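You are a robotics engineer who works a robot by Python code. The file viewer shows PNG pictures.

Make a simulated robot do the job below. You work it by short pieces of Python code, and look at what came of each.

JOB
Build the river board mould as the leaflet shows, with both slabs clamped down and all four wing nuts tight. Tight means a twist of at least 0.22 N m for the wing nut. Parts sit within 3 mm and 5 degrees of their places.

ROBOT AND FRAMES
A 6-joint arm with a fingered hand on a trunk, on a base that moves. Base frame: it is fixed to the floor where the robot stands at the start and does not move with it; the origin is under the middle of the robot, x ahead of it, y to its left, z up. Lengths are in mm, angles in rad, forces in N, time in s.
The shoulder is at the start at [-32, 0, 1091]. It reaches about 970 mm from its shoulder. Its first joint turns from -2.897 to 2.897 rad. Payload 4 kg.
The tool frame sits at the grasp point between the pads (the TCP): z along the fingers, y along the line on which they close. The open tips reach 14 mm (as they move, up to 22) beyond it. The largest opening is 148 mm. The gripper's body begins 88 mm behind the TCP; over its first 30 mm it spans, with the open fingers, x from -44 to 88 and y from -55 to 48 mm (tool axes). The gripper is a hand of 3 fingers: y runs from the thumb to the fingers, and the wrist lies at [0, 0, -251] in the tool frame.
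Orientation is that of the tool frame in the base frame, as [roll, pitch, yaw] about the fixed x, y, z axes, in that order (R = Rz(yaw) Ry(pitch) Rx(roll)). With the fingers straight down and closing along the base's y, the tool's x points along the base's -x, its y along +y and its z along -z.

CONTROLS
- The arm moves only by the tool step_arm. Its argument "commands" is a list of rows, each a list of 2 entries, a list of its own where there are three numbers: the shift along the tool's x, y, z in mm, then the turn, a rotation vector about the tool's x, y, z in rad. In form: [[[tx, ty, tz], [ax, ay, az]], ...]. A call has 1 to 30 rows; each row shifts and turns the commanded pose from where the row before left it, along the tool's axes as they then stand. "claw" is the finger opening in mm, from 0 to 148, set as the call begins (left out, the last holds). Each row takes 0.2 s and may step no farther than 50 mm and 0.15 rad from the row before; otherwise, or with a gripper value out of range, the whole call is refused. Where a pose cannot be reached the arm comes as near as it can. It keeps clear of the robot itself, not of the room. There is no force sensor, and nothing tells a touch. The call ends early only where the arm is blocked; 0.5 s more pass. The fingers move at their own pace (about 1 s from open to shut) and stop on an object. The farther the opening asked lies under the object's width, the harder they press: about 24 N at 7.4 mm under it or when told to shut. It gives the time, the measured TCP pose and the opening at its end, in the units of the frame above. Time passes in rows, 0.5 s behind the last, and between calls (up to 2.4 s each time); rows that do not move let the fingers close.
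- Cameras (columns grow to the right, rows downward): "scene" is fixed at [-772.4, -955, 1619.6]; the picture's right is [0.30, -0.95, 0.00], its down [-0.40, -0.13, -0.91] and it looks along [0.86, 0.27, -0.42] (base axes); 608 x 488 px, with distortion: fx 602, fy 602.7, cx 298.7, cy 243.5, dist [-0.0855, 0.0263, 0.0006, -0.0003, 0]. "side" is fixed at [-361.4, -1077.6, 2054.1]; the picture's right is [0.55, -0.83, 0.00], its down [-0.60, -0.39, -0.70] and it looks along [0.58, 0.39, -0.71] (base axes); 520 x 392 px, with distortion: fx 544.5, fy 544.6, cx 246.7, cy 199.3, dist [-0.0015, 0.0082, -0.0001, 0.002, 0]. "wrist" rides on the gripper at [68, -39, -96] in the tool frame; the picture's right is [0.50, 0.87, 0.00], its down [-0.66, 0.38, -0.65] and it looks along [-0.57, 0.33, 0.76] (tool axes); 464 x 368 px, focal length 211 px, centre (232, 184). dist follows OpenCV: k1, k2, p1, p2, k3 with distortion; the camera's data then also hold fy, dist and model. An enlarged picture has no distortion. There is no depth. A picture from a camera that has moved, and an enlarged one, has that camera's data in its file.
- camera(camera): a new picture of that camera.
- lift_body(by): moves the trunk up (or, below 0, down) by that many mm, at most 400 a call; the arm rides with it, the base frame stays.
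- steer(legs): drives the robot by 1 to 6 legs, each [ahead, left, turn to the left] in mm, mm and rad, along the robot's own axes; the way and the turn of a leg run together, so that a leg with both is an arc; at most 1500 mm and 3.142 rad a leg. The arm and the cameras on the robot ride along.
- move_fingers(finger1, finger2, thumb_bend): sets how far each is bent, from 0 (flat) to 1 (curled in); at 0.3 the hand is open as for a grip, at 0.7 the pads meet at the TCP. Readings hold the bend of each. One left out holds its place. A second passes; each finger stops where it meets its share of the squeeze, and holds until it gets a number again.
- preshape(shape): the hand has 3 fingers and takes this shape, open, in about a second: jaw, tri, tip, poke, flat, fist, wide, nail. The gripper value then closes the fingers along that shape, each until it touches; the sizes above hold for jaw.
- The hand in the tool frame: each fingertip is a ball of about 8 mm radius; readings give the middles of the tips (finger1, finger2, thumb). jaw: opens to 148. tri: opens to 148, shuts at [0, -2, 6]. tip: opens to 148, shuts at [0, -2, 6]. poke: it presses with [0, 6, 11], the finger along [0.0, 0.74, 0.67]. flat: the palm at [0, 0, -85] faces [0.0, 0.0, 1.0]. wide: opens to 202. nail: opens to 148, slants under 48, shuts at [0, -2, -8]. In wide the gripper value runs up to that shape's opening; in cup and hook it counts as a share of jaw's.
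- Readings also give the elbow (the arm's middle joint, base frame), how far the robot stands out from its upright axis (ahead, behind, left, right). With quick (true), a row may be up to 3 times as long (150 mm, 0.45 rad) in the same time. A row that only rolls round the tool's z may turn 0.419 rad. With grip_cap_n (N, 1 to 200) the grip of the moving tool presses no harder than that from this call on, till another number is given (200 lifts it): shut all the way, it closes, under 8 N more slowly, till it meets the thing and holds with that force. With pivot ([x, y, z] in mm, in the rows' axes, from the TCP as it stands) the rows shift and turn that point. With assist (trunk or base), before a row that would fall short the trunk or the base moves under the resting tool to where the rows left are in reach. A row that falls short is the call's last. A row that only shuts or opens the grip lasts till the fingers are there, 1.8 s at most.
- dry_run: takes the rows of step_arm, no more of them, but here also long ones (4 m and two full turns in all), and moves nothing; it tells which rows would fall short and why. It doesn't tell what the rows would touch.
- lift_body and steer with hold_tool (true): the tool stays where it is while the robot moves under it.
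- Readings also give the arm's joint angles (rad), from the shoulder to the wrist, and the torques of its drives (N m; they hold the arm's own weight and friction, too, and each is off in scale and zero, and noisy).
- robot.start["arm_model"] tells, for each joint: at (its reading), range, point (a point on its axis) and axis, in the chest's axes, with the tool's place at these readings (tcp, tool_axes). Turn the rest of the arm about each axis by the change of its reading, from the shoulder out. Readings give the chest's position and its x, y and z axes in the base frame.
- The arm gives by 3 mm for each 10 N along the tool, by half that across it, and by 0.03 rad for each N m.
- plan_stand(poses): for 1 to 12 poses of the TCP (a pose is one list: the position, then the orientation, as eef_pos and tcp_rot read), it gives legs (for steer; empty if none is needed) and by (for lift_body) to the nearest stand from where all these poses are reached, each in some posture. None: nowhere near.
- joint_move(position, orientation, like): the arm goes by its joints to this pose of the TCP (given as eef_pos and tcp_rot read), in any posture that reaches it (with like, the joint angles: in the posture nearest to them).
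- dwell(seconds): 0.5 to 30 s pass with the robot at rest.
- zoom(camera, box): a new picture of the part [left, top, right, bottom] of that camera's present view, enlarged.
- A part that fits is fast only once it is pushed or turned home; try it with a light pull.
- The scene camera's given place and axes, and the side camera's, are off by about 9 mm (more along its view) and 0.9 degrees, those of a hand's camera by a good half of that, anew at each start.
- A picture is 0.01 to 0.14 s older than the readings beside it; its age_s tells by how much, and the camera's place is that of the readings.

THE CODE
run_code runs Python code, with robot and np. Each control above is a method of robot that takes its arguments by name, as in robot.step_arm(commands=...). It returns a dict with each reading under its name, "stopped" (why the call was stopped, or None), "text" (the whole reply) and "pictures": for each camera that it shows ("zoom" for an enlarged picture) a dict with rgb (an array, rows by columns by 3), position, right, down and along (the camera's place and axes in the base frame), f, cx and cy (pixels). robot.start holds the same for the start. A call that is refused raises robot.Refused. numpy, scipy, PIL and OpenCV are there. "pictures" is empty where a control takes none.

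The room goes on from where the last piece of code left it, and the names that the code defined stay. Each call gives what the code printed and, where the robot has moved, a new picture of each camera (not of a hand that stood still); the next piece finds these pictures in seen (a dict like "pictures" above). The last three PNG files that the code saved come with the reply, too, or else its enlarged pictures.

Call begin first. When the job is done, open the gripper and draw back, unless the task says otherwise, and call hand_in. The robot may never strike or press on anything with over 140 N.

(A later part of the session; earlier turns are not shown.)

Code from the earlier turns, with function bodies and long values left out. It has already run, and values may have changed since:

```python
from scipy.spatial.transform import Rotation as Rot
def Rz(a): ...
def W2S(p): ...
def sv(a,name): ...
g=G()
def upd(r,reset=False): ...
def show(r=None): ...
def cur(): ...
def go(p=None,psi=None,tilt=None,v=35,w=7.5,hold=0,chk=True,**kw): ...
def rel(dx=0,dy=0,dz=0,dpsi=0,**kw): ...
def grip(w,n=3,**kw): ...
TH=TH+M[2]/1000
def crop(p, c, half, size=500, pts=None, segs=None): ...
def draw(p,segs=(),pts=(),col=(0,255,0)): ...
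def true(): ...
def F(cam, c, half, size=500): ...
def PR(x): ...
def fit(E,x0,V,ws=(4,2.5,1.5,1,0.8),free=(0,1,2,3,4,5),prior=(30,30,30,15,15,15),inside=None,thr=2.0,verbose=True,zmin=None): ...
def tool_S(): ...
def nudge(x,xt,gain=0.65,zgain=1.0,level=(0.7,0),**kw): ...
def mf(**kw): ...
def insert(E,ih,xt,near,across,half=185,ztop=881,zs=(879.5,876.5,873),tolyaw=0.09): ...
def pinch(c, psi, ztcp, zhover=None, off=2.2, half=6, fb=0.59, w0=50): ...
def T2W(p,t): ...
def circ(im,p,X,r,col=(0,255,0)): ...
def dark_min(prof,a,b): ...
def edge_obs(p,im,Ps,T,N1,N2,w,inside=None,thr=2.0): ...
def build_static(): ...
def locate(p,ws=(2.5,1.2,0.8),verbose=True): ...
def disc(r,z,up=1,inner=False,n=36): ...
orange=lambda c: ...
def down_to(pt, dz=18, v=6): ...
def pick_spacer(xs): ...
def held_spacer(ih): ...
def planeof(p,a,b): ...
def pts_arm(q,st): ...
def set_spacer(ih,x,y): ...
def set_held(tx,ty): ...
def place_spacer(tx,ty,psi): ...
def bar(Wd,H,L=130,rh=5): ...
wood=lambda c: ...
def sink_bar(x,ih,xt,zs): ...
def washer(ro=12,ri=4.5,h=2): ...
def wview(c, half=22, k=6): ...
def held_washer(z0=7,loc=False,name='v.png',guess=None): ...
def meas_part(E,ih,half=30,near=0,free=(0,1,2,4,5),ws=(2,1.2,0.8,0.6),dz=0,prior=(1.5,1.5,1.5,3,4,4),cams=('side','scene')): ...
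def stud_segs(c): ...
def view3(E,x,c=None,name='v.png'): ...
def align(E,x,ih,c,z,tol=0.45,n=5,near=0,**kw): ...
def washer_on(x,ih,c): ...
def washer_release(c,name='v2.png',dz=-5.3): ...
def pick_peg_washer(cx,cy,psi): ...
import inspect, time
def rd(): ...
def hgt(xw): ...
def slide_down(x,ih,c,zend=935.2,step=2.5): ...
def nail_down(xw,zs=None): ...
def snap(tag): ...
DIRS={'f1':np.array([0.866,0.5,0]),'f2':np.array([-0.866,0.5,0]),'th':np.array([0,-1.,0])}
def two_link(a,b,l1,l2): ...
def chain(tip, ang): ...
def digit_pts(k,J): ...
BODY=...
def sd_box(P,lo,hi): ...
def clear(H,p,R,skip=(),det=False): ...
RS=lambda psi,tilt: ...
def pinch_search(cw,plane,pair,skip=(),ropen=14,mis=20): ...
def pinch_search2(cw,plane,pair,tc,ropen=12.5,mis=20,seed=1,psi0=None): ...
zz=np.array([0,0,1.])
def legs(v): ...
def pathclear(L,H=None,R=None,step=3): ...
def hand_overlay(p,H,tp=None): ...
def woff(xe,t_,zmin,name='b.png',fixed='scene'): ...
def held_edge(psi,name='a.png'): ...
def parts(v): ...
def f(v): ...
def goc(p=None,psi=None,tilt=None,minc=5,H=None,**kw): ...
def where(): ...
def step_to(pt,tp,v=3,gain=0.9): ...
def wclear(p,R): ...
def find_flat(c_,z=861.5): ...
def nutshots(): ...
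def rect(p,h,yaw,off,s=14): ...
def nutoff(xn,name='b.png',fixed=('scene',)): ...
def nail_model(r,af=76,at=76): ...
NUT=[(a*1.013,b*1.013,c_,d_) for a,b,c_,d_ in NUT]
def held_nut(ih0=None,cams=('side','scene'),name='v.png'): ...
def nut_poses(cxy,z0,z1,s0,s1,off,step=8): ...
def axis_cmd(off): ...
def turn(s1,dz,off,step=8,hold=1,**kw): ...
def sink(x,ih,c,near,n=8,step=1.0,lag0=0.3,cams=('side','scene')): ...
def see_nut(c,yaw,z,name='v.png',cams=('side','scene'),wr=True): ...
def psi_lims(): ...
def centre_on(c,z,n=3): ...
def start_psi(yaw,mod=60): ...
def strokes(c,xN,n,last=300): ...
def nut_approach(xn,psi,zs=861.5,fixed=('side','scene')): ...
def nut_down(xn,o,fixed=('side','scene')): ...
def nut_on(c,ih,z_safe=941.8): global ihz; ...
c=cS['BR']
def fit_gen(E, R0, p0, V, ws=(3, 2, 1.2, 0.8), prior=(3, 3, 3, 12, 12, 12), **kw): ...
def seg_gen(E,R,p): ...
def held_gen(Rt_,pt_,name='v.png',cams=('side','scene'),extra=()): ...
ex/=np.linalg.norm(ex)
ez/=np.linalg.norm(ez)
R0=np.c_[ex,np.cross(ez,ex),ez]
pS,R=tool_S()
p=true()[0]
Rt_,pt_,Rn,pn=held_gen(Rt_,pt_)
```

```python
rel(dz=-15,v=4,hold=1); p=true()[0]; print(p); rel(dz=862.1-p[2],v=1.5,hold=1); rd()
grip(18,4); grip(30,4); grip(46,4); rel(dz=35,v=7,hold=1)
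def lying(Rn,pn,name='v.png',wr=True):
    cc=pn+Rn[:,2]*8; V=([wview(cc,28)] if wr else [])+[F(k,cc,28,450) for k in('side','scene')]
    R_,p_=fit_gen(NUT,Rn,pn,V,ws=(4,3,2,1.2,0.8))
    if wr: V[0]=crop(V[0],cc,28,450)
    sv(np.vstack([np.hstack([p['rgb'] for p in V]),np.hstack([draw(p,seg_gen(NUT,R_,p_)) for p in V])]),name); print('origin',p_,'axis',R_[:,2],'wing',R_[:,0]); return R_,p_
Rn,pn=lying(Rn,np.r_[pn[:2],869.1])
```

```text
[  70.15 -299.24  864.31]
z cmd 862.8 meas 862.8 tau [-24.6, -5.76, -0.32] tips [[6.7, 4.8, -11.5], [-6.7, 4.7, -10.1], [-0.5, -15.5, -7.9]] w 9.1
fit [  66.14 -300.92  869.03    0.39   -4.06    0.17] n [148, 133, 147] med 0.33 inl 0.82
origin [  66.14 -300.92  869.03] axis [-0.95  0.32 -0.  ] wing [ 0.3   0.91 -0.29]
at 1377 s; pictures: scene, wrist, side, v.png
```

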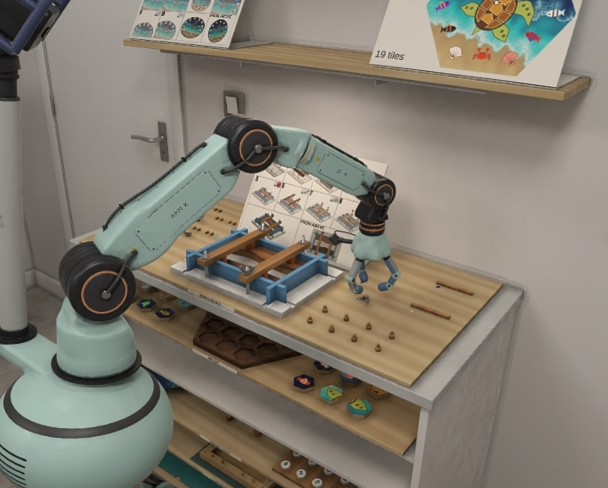

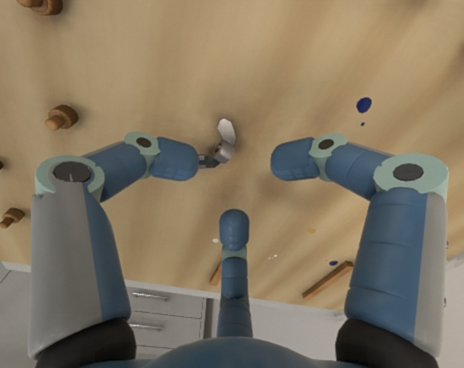

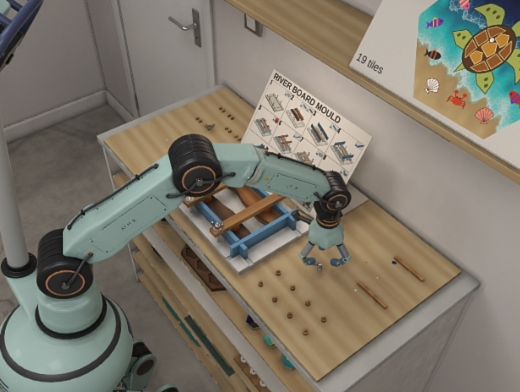

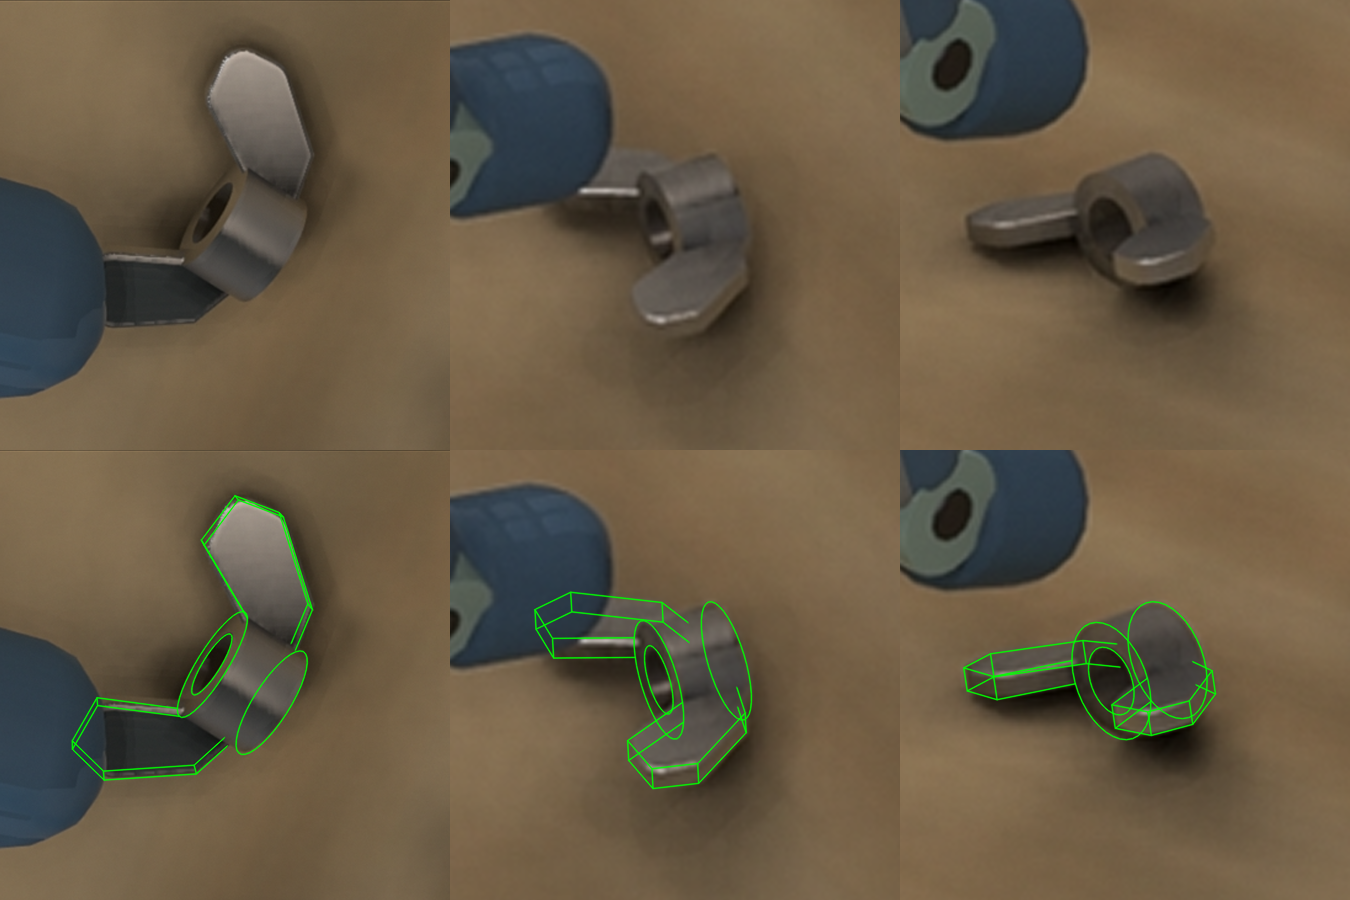

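```python
go([None,None,975],v=20,grip_cap_n=10); go([0,-290,985],-78.6); upd(robot.preshape(shape='jaw')); grip(148,6)
ax=Rn[:,2].copy(); ax[2]=0; ax/=np.linalg.norm(ax); lat=np.cross(zz,ax); piv=np.r_[pn[:2],861.5]
tl=8*ax[:2]; Rr=RS(-78.6,tl); TIP=np.array([70.7,40.8,5.8])
OPEN=[np.array(a,float) for a in[(36,-85),(66,-49),(79,-16),(81.7,5.8)]]
Ho=np.vstack([digit_pts(k,OPEN) for k in DIRS]+[BODY])
tcp_for=lambda X,Zb,L=0:piv+X*ax+L*lat+Zb*zz-Rr@TIP
print(tcp_for(2.5,23),clear(Ho,tcp_for(2.5,22),Rr,(),True),clear(Ho,tcp_for(-22,22),Rr,(),True))
goc(tcp_for(2.5,100),-78.6,tl,H=Ho); goc(tcp_for(2.5,45),H=Ho,v=15); down_to(tcp_for(2.5,28),dz=10,v=3); print(g.st['fingertips'])
def tipstate(name='v.png'):
    global Rn,pn
    cc=pn+Rn[:,2]*6; w=wview(cc,30); tp=(W2S(w['tp']),Rz(TH).T@w['tR']); tip=tp[0]+tp[1]@TIP; V=[w]+[F(k,cc,30,450) for k in('side','scene')]
    Rn,pn=fit_gen(NUT,Rn,pn,V,ws=(3,2,1.2,0.8),verbose=False); o=tip-piv; s=g.st
    print('tip X %.1f L %.1f Z %.1f'%(o@ax,o@lat,o[2]),'lag %.1f'%(cur()[0][2]-tp[0][2]),'| nut origin X %.1f L %.1f Z %.1f'%((pn-piv)@ax,(pn-piv)@lat,pn[2]-861.5),'beta %.1f'%np.degrees(np.arcsin(Rn[2,2])),'roll %.1f'%np.degrees(np.arcsin(Rn[2,0])),'tau',s['joint torques'][1:6:2])
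    V[0]=crop(w,cc,30,450); sv(np.vstack([np.hstack([p['rgb'] for p in V]),np.hstack([draw(p,seg_gen(NUT,Rn,pn),[tip]) for p in V])]),name); return np.array([o@ax,o@lat,o[2]])
o=tipstate()
```

```text
[ -12.08 -274.61  901.6 ] {'board': np.float64(13.7), 'plate': np.float64(13.8)} {'board': np.float64(13.7)}
down [ -11.21 -275.08  905.73] err [ 0.87 -0.46 -0.87]
[[71.2, 40.9, 5.9], [-70.7, 40.9, 6.2], [-0.5, -81.9, 5.6]]
tip X 1.5 L 0.3 Z 27.1 lag 1.6 | nut origin X -0.8 L -1.0 Z 6.9 beta -0.8 roll -17.4 tau [-22.21, -5.42, -0.22]
at 1387 s; pictures: scene, wrist, side, v.png
```

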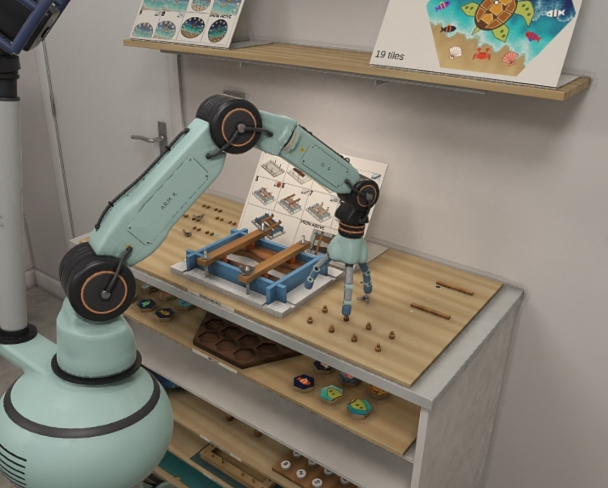

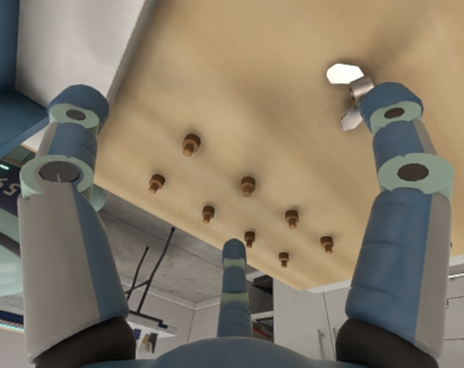

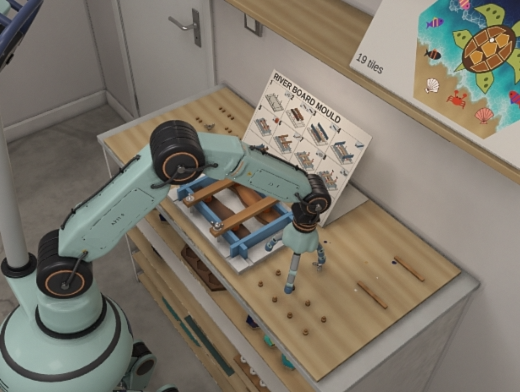

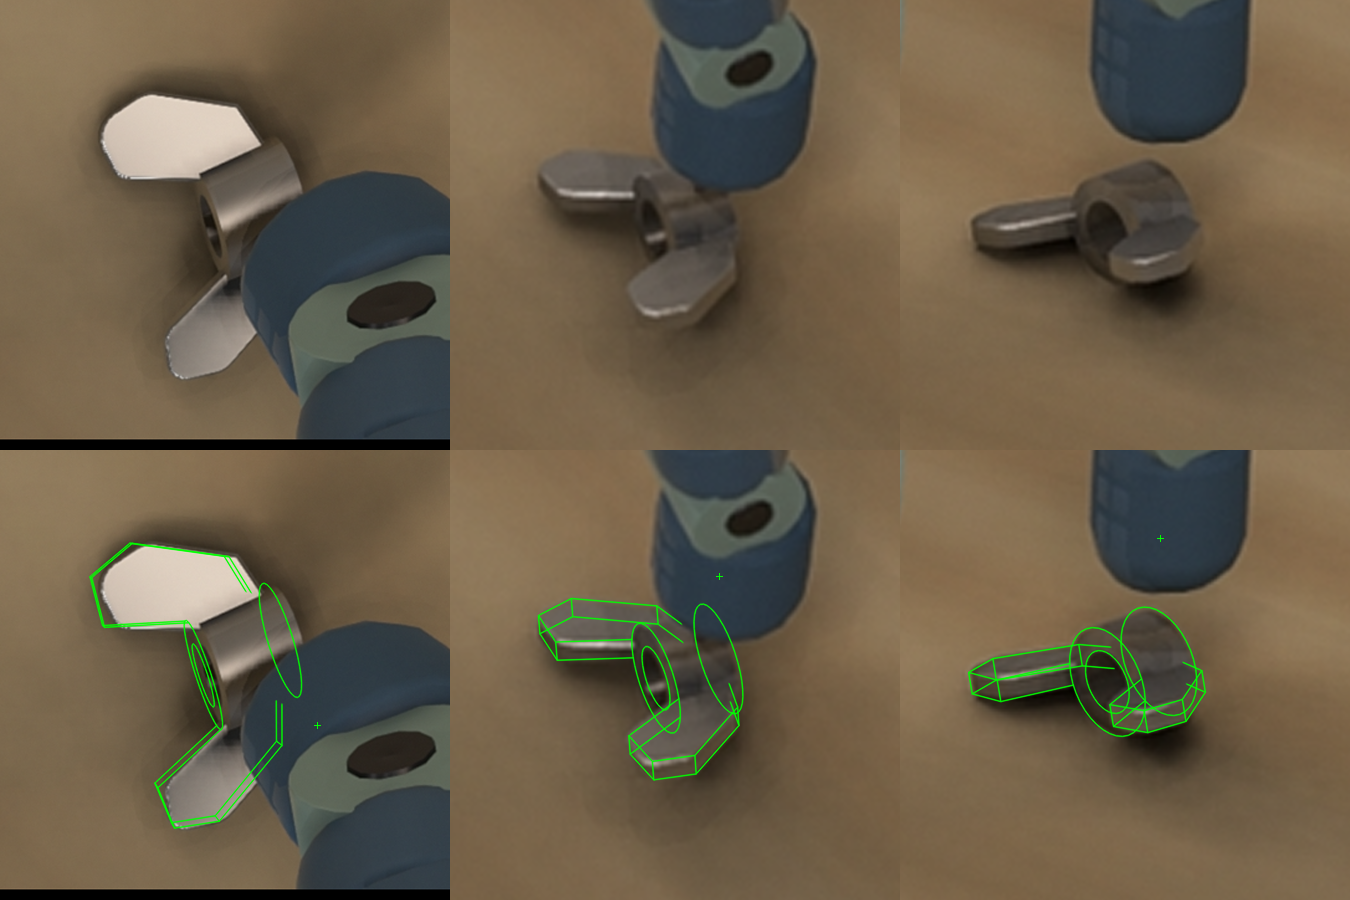

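```python
rel(*(1.7*ax-2*zz),v=1.5,hold=1); o=tipstate(); t0=g.st['joint torques'][1]
for k in range(5):
    rel(dz=-0.9,hold=1); o=tipstate()
    if g.st['joint torques'][1]-t0>1.3: break
```

```text
tip X 2.6 L -0.8 Z 27.0 lag -0.2 | nut origin X -1.0 L -0.9 Z 7.4 beta -2.8 roll -17.7 tau [-21.73, -5.24, -0.13]
tip X 4.3 L -1.3 Z 26.3 lag -0.4 | nut origin X -0.3 L -0.3 Z 7.2 beta -0.4 roll -17.1 tau [-22.25, -5.18, -0.13]
tip X 3.6 L -1.3 Z 24.5 lag 0.5 | nut origin X -0.8 L -0.8 Z 7.1 beta -2.0 roll -17.5 tau [-21.75, -5.21, -0.24]
tip X 4.0 L -0.8 Z 24.3 lag -0.2 | nut origin X -0.4 L -0.2 Z 7.7 beta -1.9 roll -17.4 tau [-21.75, -5.13, -0.22]
tip X 3.4 L -0.6 Z 22.0 lag 1.2 | nut origin X -0.7 L -0.6 Z 7.4 beta -2.0 roll -17.3 tau [-22.11, -5.11, -0.19]
tip X 3.3 L -0.7 Z 21.0 lag 1.2 | nut origin X -0.8 L -0.7 Z 7.4 beta -2.5 roll -17.5 tau [-22.09, -4.79, -0.24]
at 1390 s; pictures: scene, wrist, side, v.png
```

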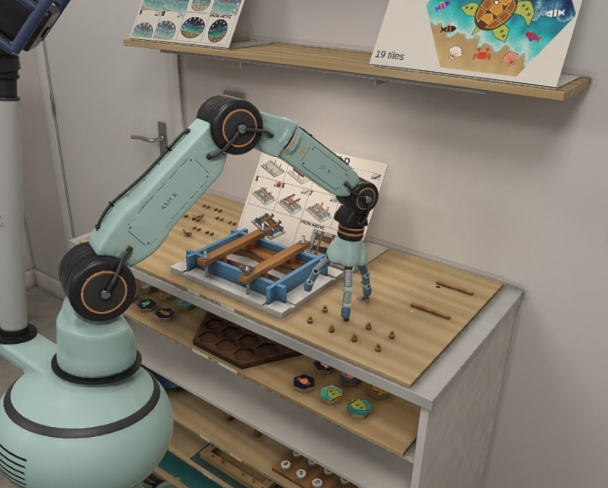

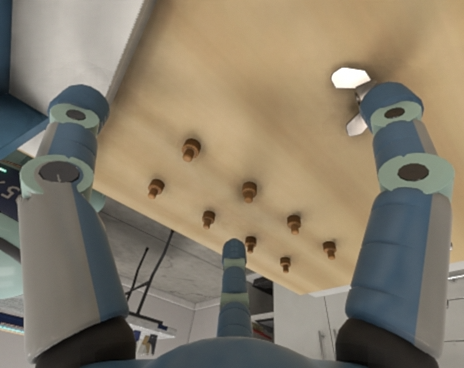

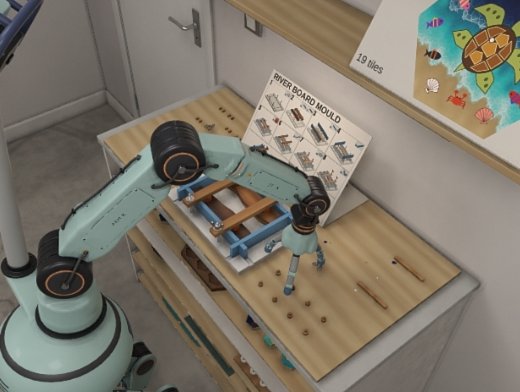

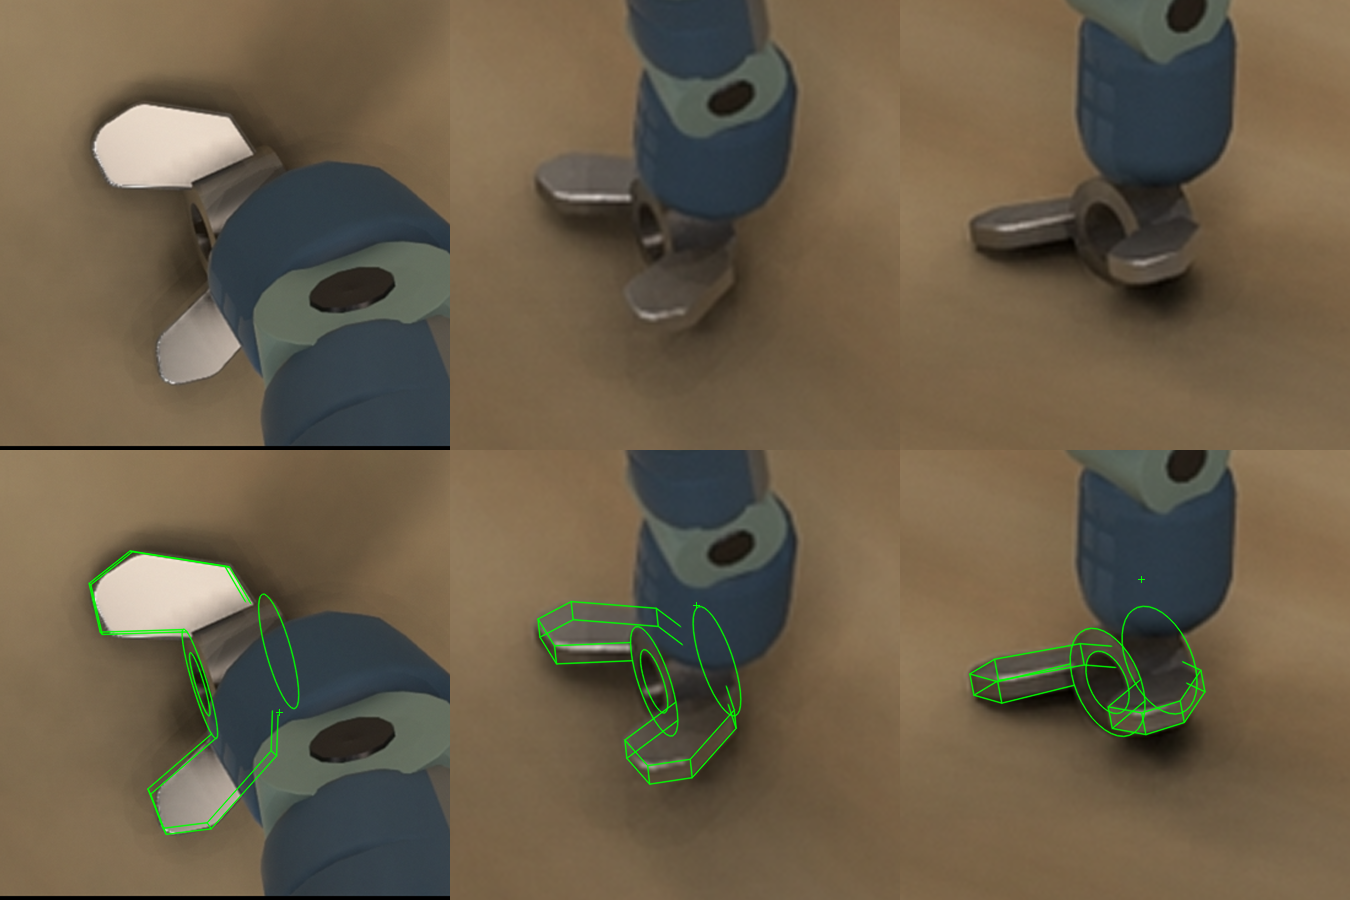

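```python
rel(dz=-1.1,hold=1); o=tipstate(); print(g.st['fingertips'])
rel(*(-2.5*ax),v=1.0,hold=1); Rn=Rot.from_rotvec(-lat*np.radians(6)).as_matrix()@Rn; o=tipstate()
rel(*(-2.5*ax),v=1.0,hold=1); Rn=Rot.from_rotvec(-lat*np.radians(7)).as_matrix()@Rn; o=tipstate(); print(g.st['fingertips'])
```

```text
tip X 4.0 L -0.6 Z 21.4 lag -0.1 | nut origin X -0.4 L -0.1 Z 7.7 beta -1.7 roll -17.2 tau [-21.83, -4.68, -0.24]
[[71.2, 40.9, 5.9], [-70.7, 40.9, 6.2], [-0.5, -81.9, 5.6]]
tip X 2.7 L -0.6 Z 21.8 lag -0.3 | nut origin X -0.8 L -0.2 Z 7.1 beta 2.5 roll -17.8 tau [-21.29, -4.6, -0.33]
tip X -1.0 L 0.2 Z 21.2 lag 0.2 | nut origin X -2.8 L -0.1 Z 7.0 beta 14.5 roll -15.5 tau [-20.95, -5.24, -0.09]
[[71.3, 40.3, 5.3], [-70.7, 40.9, 6.2], [-0.5, -81.9, 5.6]]
at 1393 s; pictures: scene, wrist, side, v.png
```

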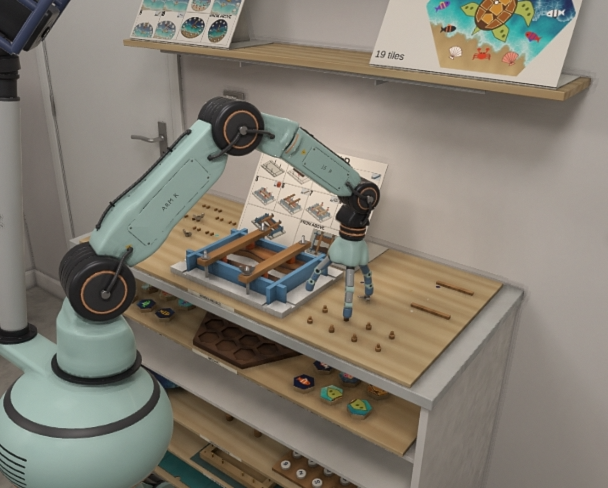

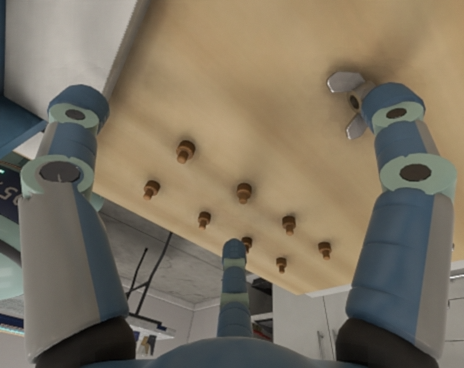

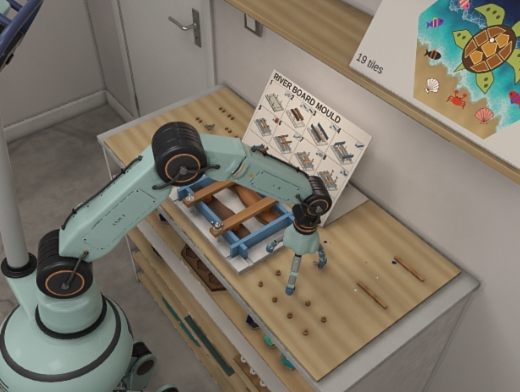

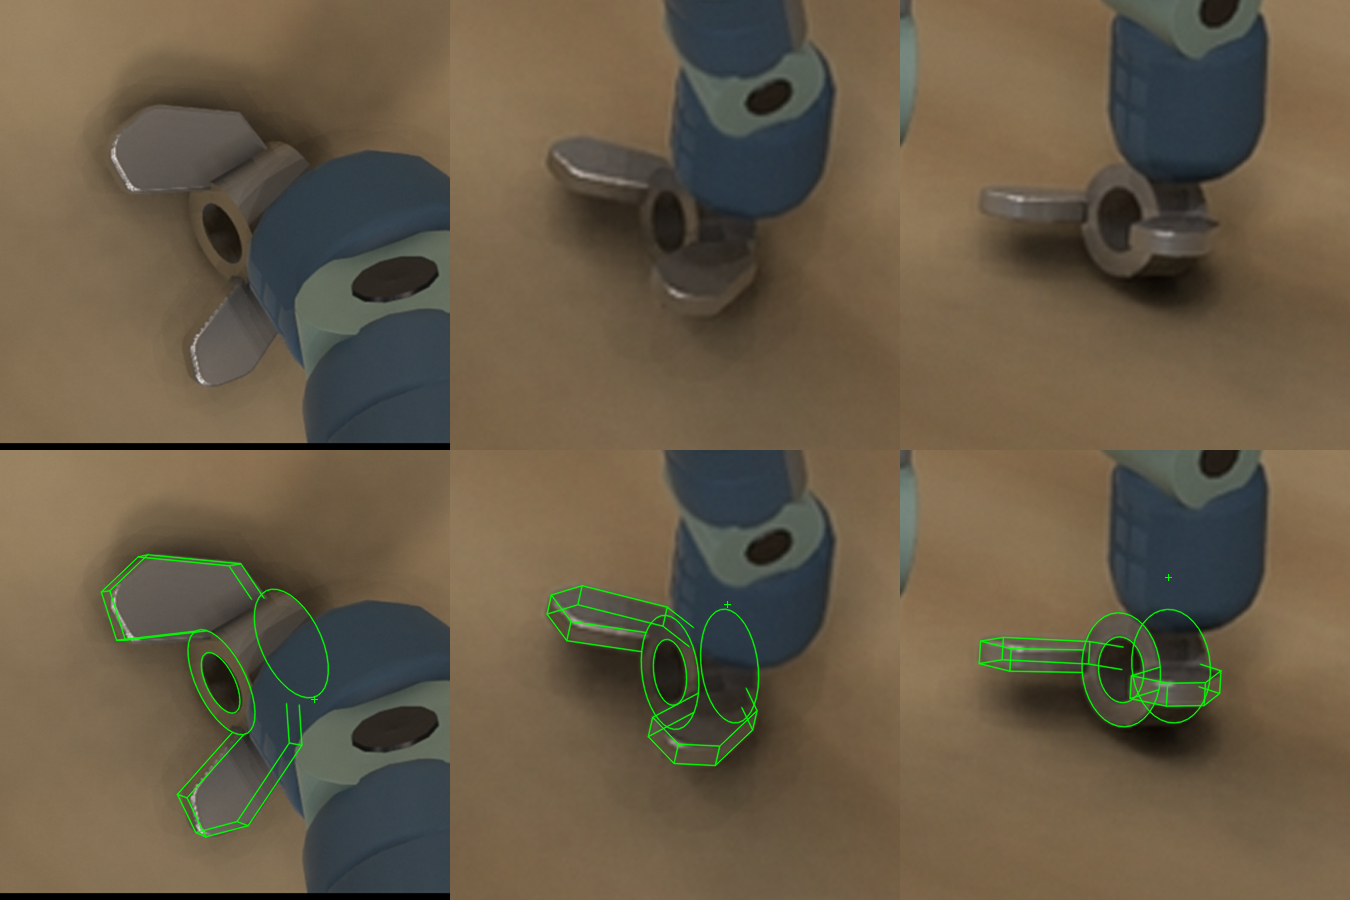

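```python
def rot_about_piv(deg):
    global Rn,pn
    Q=Rot.from_rotvec(-lat*np.radians(deg)).as_matrix(); Rn=Q@Rn; pn=piv+Q@(pn-piv)
for dzz in(-0.3,-0.4,-0.5,-0.7):
    rel(*(-2.5*ax+dzz*zz),v=1.0,hold=1); rot_about_piv(9); o=tipstate()
print(g.st['fingertips'])
```

```text
tip X -3.7 L 0.1 Z 21.9 lag -0.7 | nut origin X -3.7 L 0.3 Z 6.8 beta 27.9 roll -18.4 tau [-20.67, -4.43, -0.07]
tip X -6.7 L -0.7 Z 21.3 lag -0.5 | nut origin X -5.0 L -0.5 Z 6.4 beta 27.8 roll -21.7 tau [-20.55, -4.82, 0.04]
tip X -8.2 L 0.0 Z 20.3 lag 0.0 | nut origin X -5.5 L -0.2 Z 5.2 beta 43.4 roll -16.1 tau [-21.78, -4.43, -0.11]
tip X -10.5 L -0.7 Z 18.8 lag 0.6 | nut origin X -5.6 L -0.6 Z 4.4 beta 46.4 roll -15.4 tau [-21.86, -4.22, -0.01]
[[71.3, 41.6, 6.4], [-70.7, 40.9, 6.2], [-0.5, -81.9, 5.6]]
at 1397 s; pictures: scene, wrist, side, v.png
```

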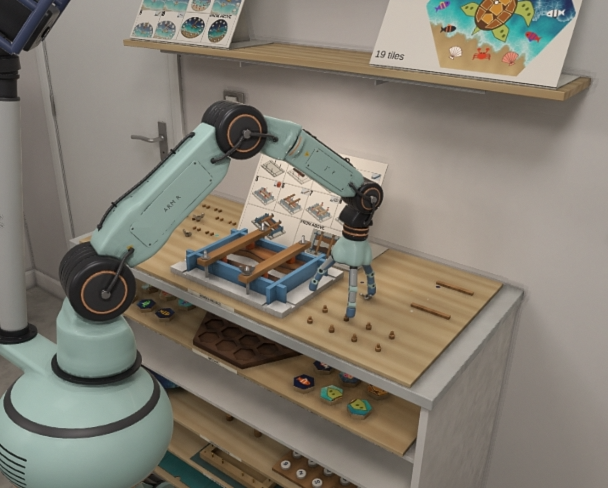

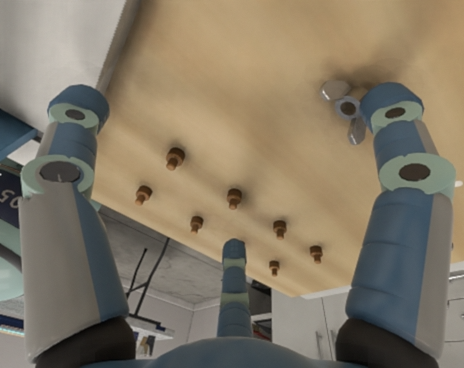

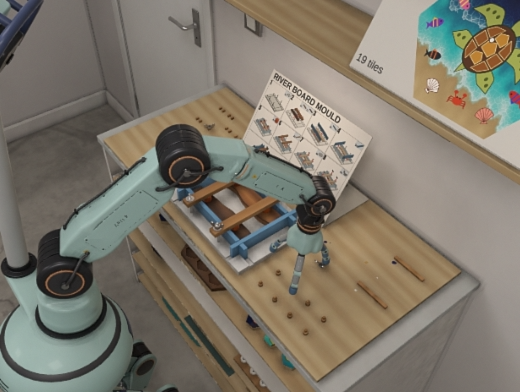

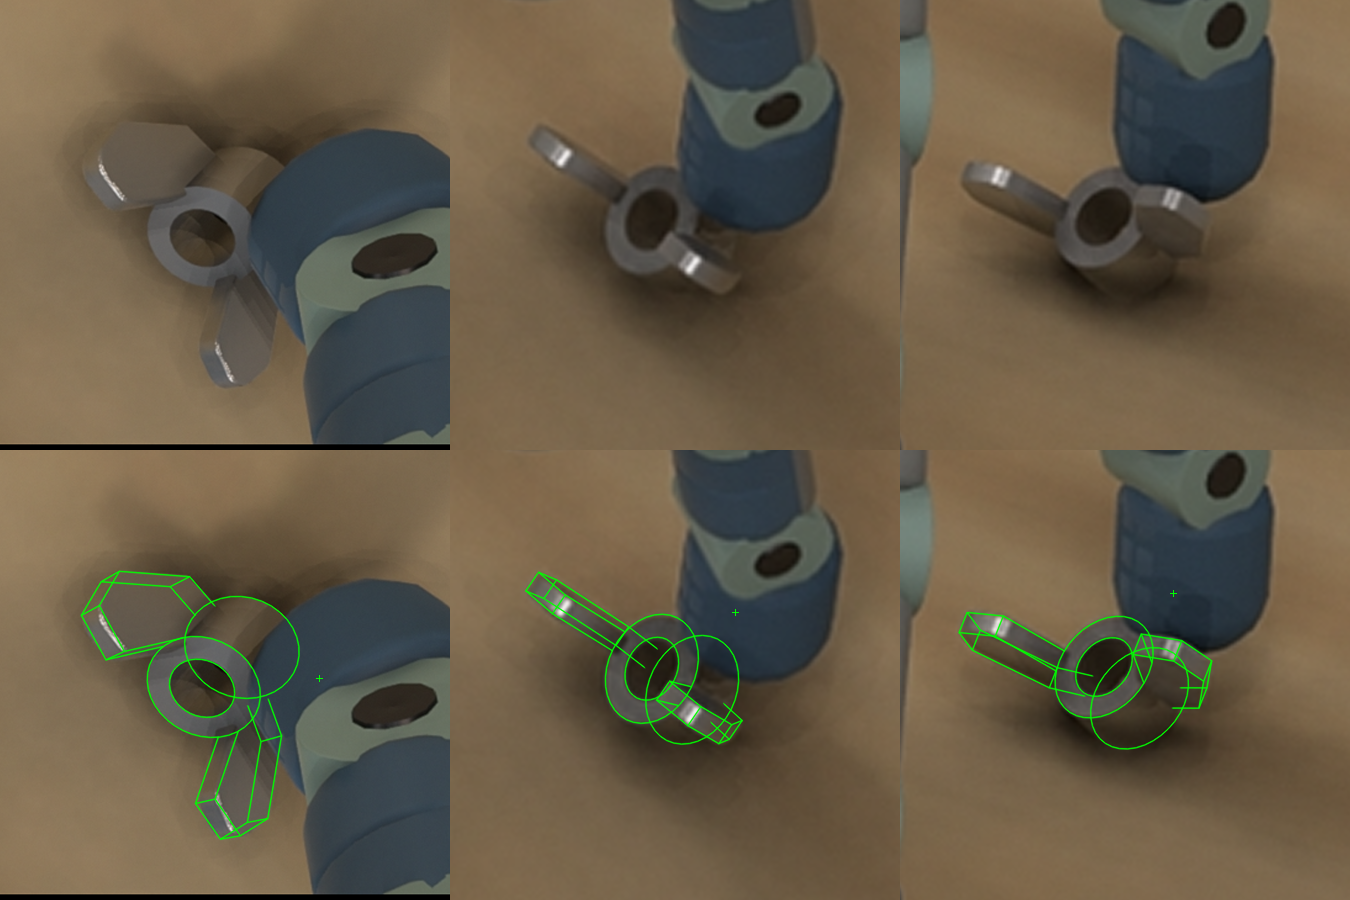

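```python
for dzz in(-0.9,-0.8):
    rel(*(-2.5*ax+dzz*zz),v=1.0,hold=1); rot_about_piv(8); o=tipstate()
rel(*(-11*ax),v=1.2,hold=2); rot_about_piv(88-np.degrees(np.arcsin(Rn[2,2]))); 
ex=Rn[:,0].copy(); ex[2]=0; ex/=np.linalg.norm(ex); Rn=np.c_[ex,np.cross(zz,ex),zz]; pn[2]=861.5; o=tipstate()
```

```text
tip X -13.1 L 0.2 Z 18.3 lag 0.2 | nut origin X -6.2 L -0.1 Z 3.7 beta 57.5 roll -11.9 tau [-21.92, -4.78, -0.04]
tip X -15.2 L -0.4 Z 16.8 lag 0.9 | nut origin X -6.4 L -0.4 Z 2.8 beta 63.3 roll -10.3 tau [-21.83, -5.29, 0.04]
tip X -25.3 L -0.5 Z 17.6 lag 0.0 | nut origin X -5.6 L -0.5 Z 0.2 beta 89.7 roll 0.3 tau [-23.44, -5.17, -0.22]
at 1402 s; pictures: scene, wrist, side, v.png
```

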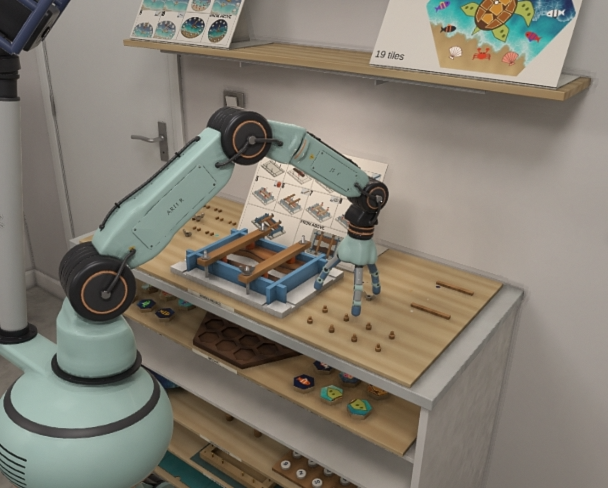

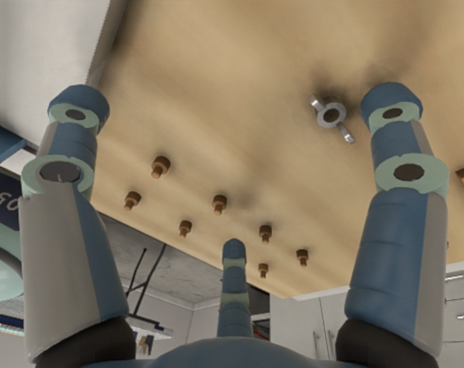

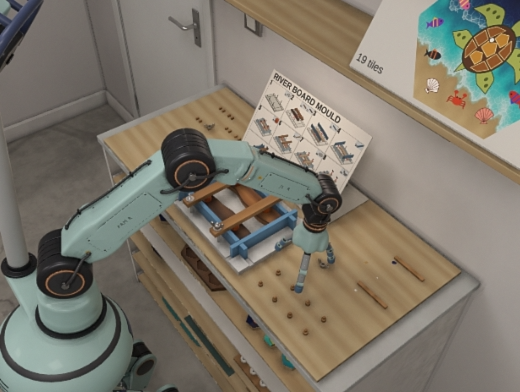

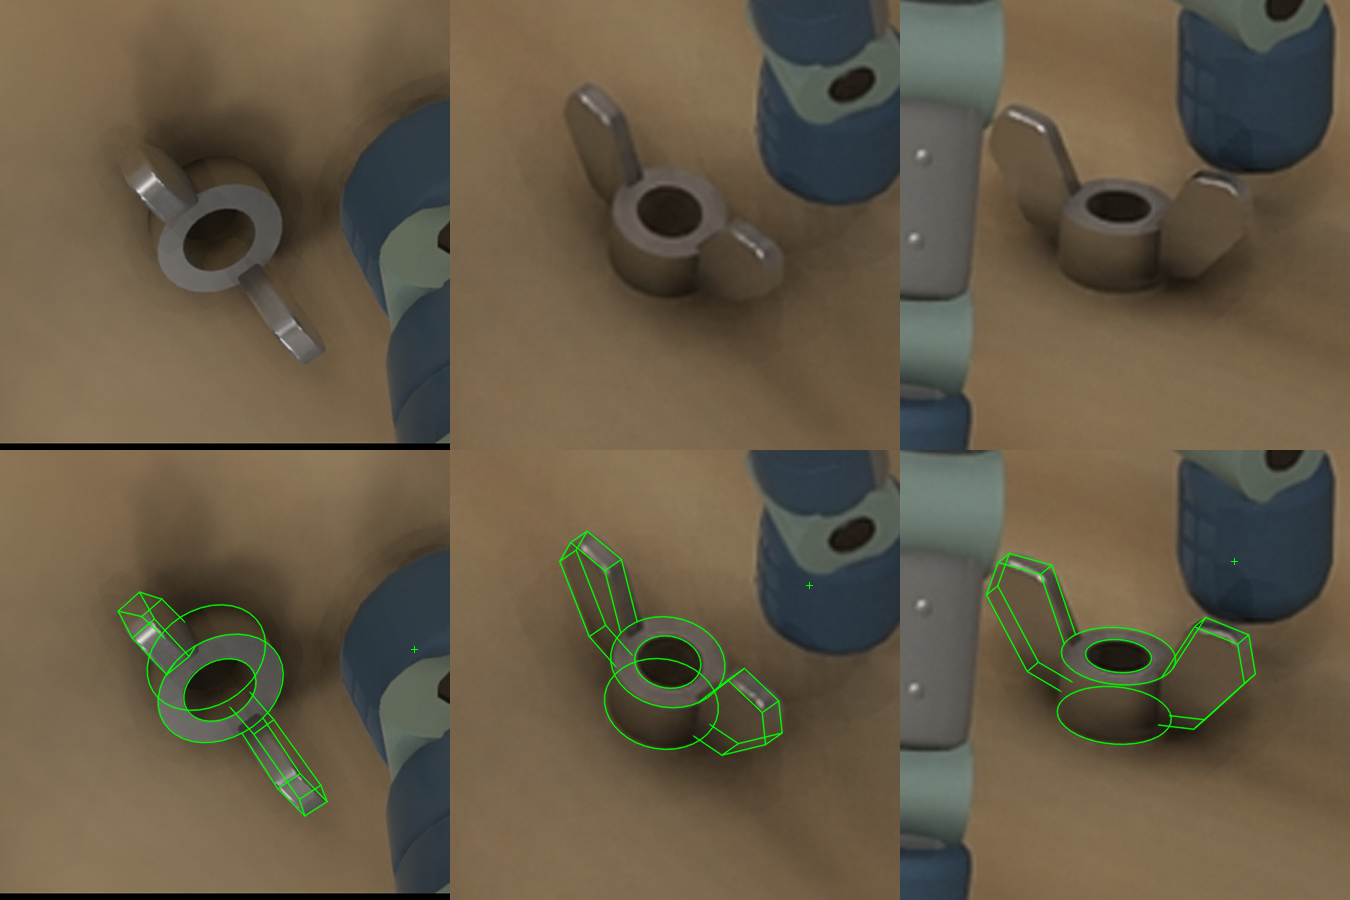

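```python
src=inspect.getsource(fit).replace("    if verbose: print('fit'","    g.q=(float(np.median(abs(r[:n]))),float(np.mean(abs(r[:n])<1)))\n    if verbose: print('fit'"); exec(src,globals()); FITSRC=src
rel(dz=25,v=6); go([None,None,975],v=20)
xn=np.r_[pn[:2],861.5,np.degrees(np.arctan2(Rn[1,0],Rn[0,0])),0,0]; print(xn)
go([30,-300,985],xn[3]-90,(0,0)); upd(robot.preshape(shape='nail')); grip(44,8)
o=nut_approach(xn,xn[3]-90)
xn=fit(NUT,xn,[wview(xn[:3]+[0,0,9],26)]+[F(k,xn[:3]+[0,0,9],28,400) for k in('side','scene')],ws=(2,1.2,0.8),free=(0,1,2,3)); xn[2]=861.5; print(g.q)
```

```text
[  71.65 -302.23  861.5    91.83    0.      0.  ]
down [  72.05 -302.06  887.12] err [ 0.4   0.17 -1.38]
{'board': np.float64(-0.3)}
fit [  72.61 -302.96  861.54   91.99    0.      0.  ] n [155] med 0.18 inl 0.85
nut from tcp [  0.56  -0.9  -25.58] yaw-psi 90.1
fit [  72.38 -302.68  861.73   92.08    0.      0.  ] n [149, 144, 126] med 0.75 inl 0.64
(0.7486965291432526, 0.6443914081145584)
at 1415 s; pictures: scene, wrist, side, b.png
```

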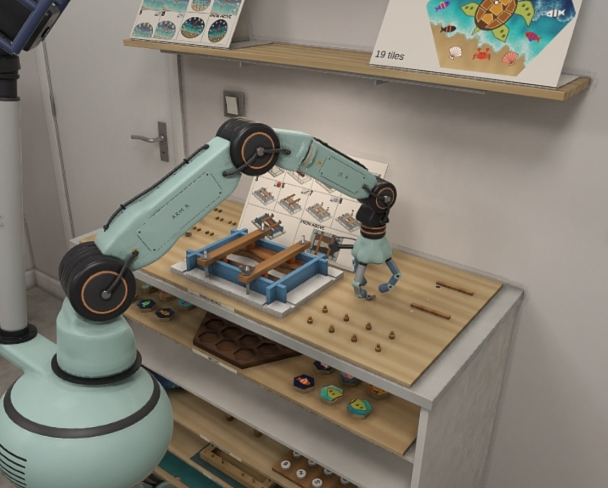

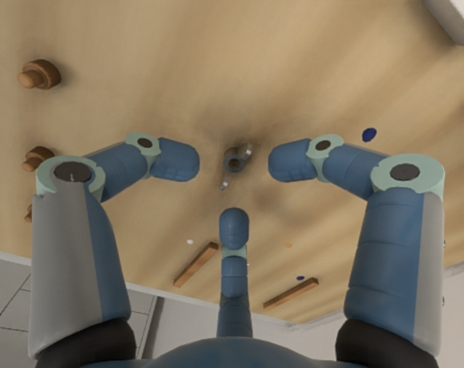

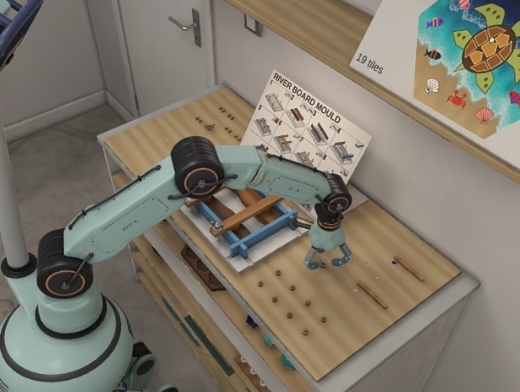

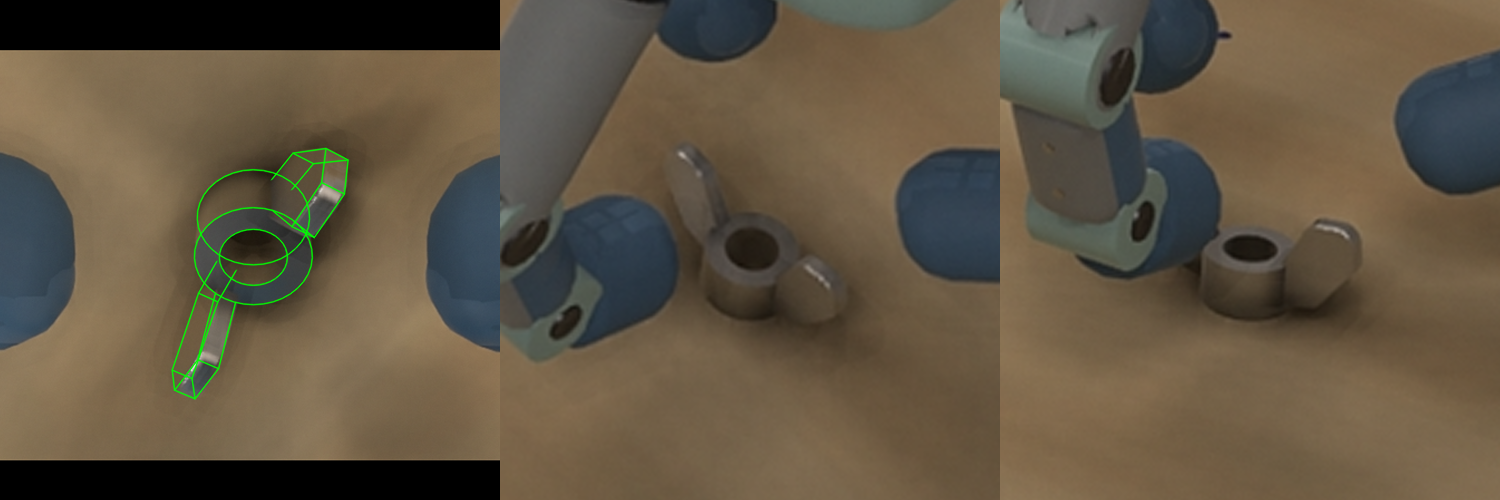

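```python
o=nut_down(xn,o)
rel(0.5*o[0],0.5*o[1],min(0,o[2])-1.5,v=0.8,hold=1); rd()
grip(0,8,grip_cap_n=6); rd(); o=nutoff(xn,fixed=('side','scene'))
```

```text
fit [  72.44 -302.89  861.44   92.07    0.      0.  ] n [148] med 0.21 inl 0.87
nut from tcp [ -0.43  -0.7  -14.33] yaw-psi 90.2
fit [  72.38 -301.91  862.08   92.03    0.      0.  ] n [148] med 0.21 inl 0.90
nut from tcp [-0.53 -0.12 -2.57] yaw-psi 90.2
z cmd 864.5 meas 864.3 tau [-24.54, -5.83, -0.33] tips [[25.8, 15.4, -8.1], [-25.5, 14.7, -8.7], [0.9, -30.4, -8.1]] w 43.0
fit [  71.82 -302.32  862.26   92.08    0.      0.  ] n [149] med 0.20 inl 0.91
nut from tcp [-0.6  -0.18 -0.64] yaw-psi 90.2
z cmd 861.9 meas 862.7 tau [-24.71, -5.37, -0.28] tips [[25.8, 15.4, -8.1], [-25.5, 14.7, -8.7], [0.9, -30.4, -8.1]] w 43.0
z cmd 859.8 meas 862.2 tau [-22.77, -4.07, -0.01] tips [[25.8, 15.4, -8.1], [-25.5, 14.7, -8.7], [0.9, -30.4, -8.1]] w 43.0
z cmd 859.8 meas 861.4 tau [-24.17, -5.48, -0.42] tips [[9.8, 7.2, -8.0], [-11.2, 6.1, -8.7], [-0.4, -14.1, -9.1]] w 13.4
fit [  72.89 -302.44  861.87   92.5     0.      0.  ] n [124] med 0.73 inl 0.57
nut from tcp [ 1.53 -0.9   0.35] yaw-psi 90.7
at 1421 s; pictures: scene, wrist, side, b.png
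```

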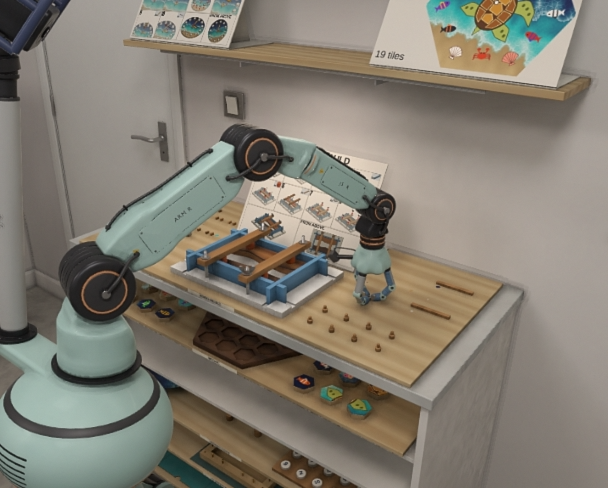

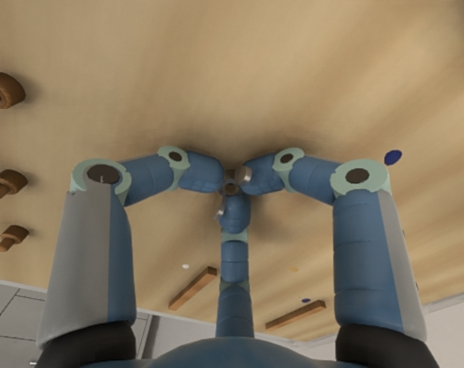

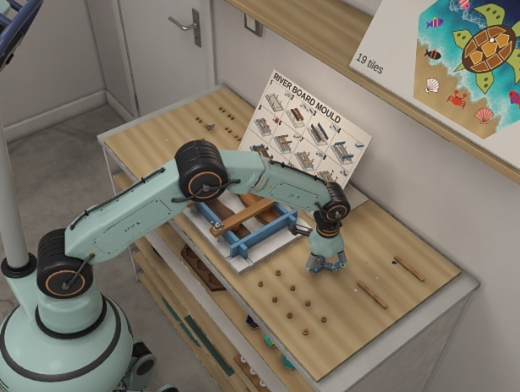

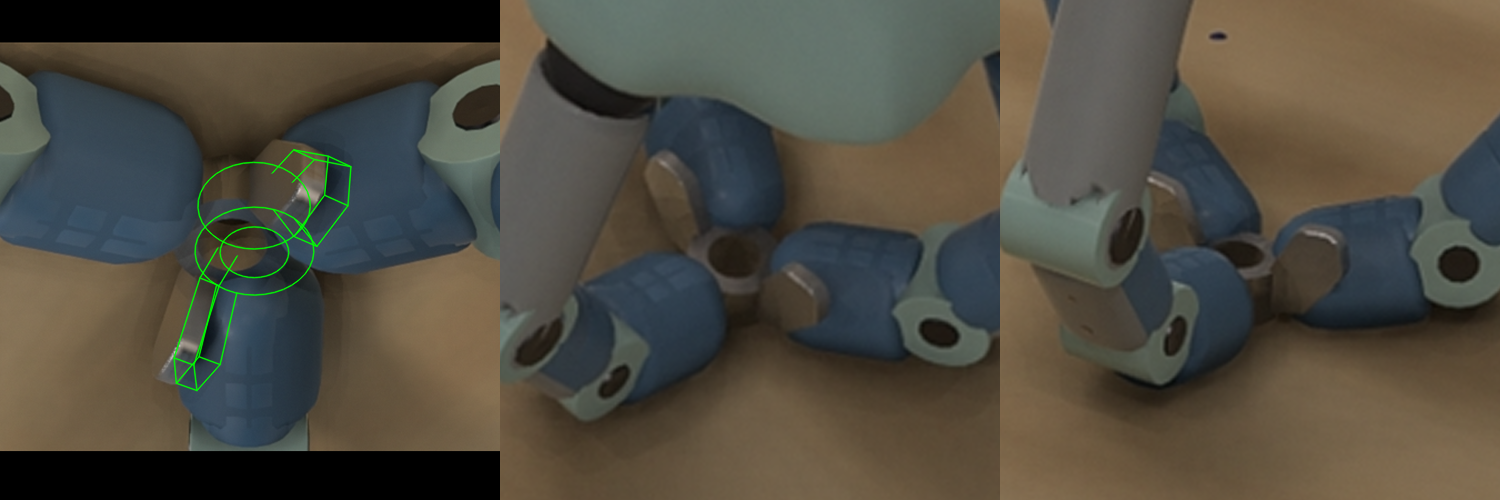

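```python
rel(dz=16,v=8,hold=2); rd(); x_,ih=held_nut(); print(g.q)
rel(dx=15,v=15); rel(dx=-15,v=15); upd(robot.dwell(seconds=5)); rd(); x_,ih=held_nut(ih); print(g.q)
```

```text
z cmd 875.8 meas 876.5 tau [-24.17, -5.94, -0.24] tips [[9.8, 7.2, -8.0], [-11.2, 6.1, -8.7], [-0.4, -14.1, -9.1]] w 13.2
fit [  70.62 -302.99  876.53   92.2     0.2     0.67] n [134, 125, 127] med 0.42 inl 0.82
in hand [-1.29 -1.62 -0.27] axis [ 0.01  0.   -1.  ]
(0.42365698895753423, 0.8186528497409327)
z cmd 875.8 meas 876.6 tau [-24.49, -5.72, -0.29] tips [[9.8, 7.2, -8.0], [-11.2, 6.1, -8.7], [-0.4, -14.1, -9.1]] w 12.6
fit [  69.72 -303.09  876.89   90.5     0.65   -0.18] n [130, 130, 118] med 0.31 inl 0.87
in hand [-0.88 -1.93 -0.82] axis [-0.01  0.01 -1.  ]
(0.3074202802329527, 0.873015873015873)
at 1428 s; pictures: scene, wrist, side, v.png
```

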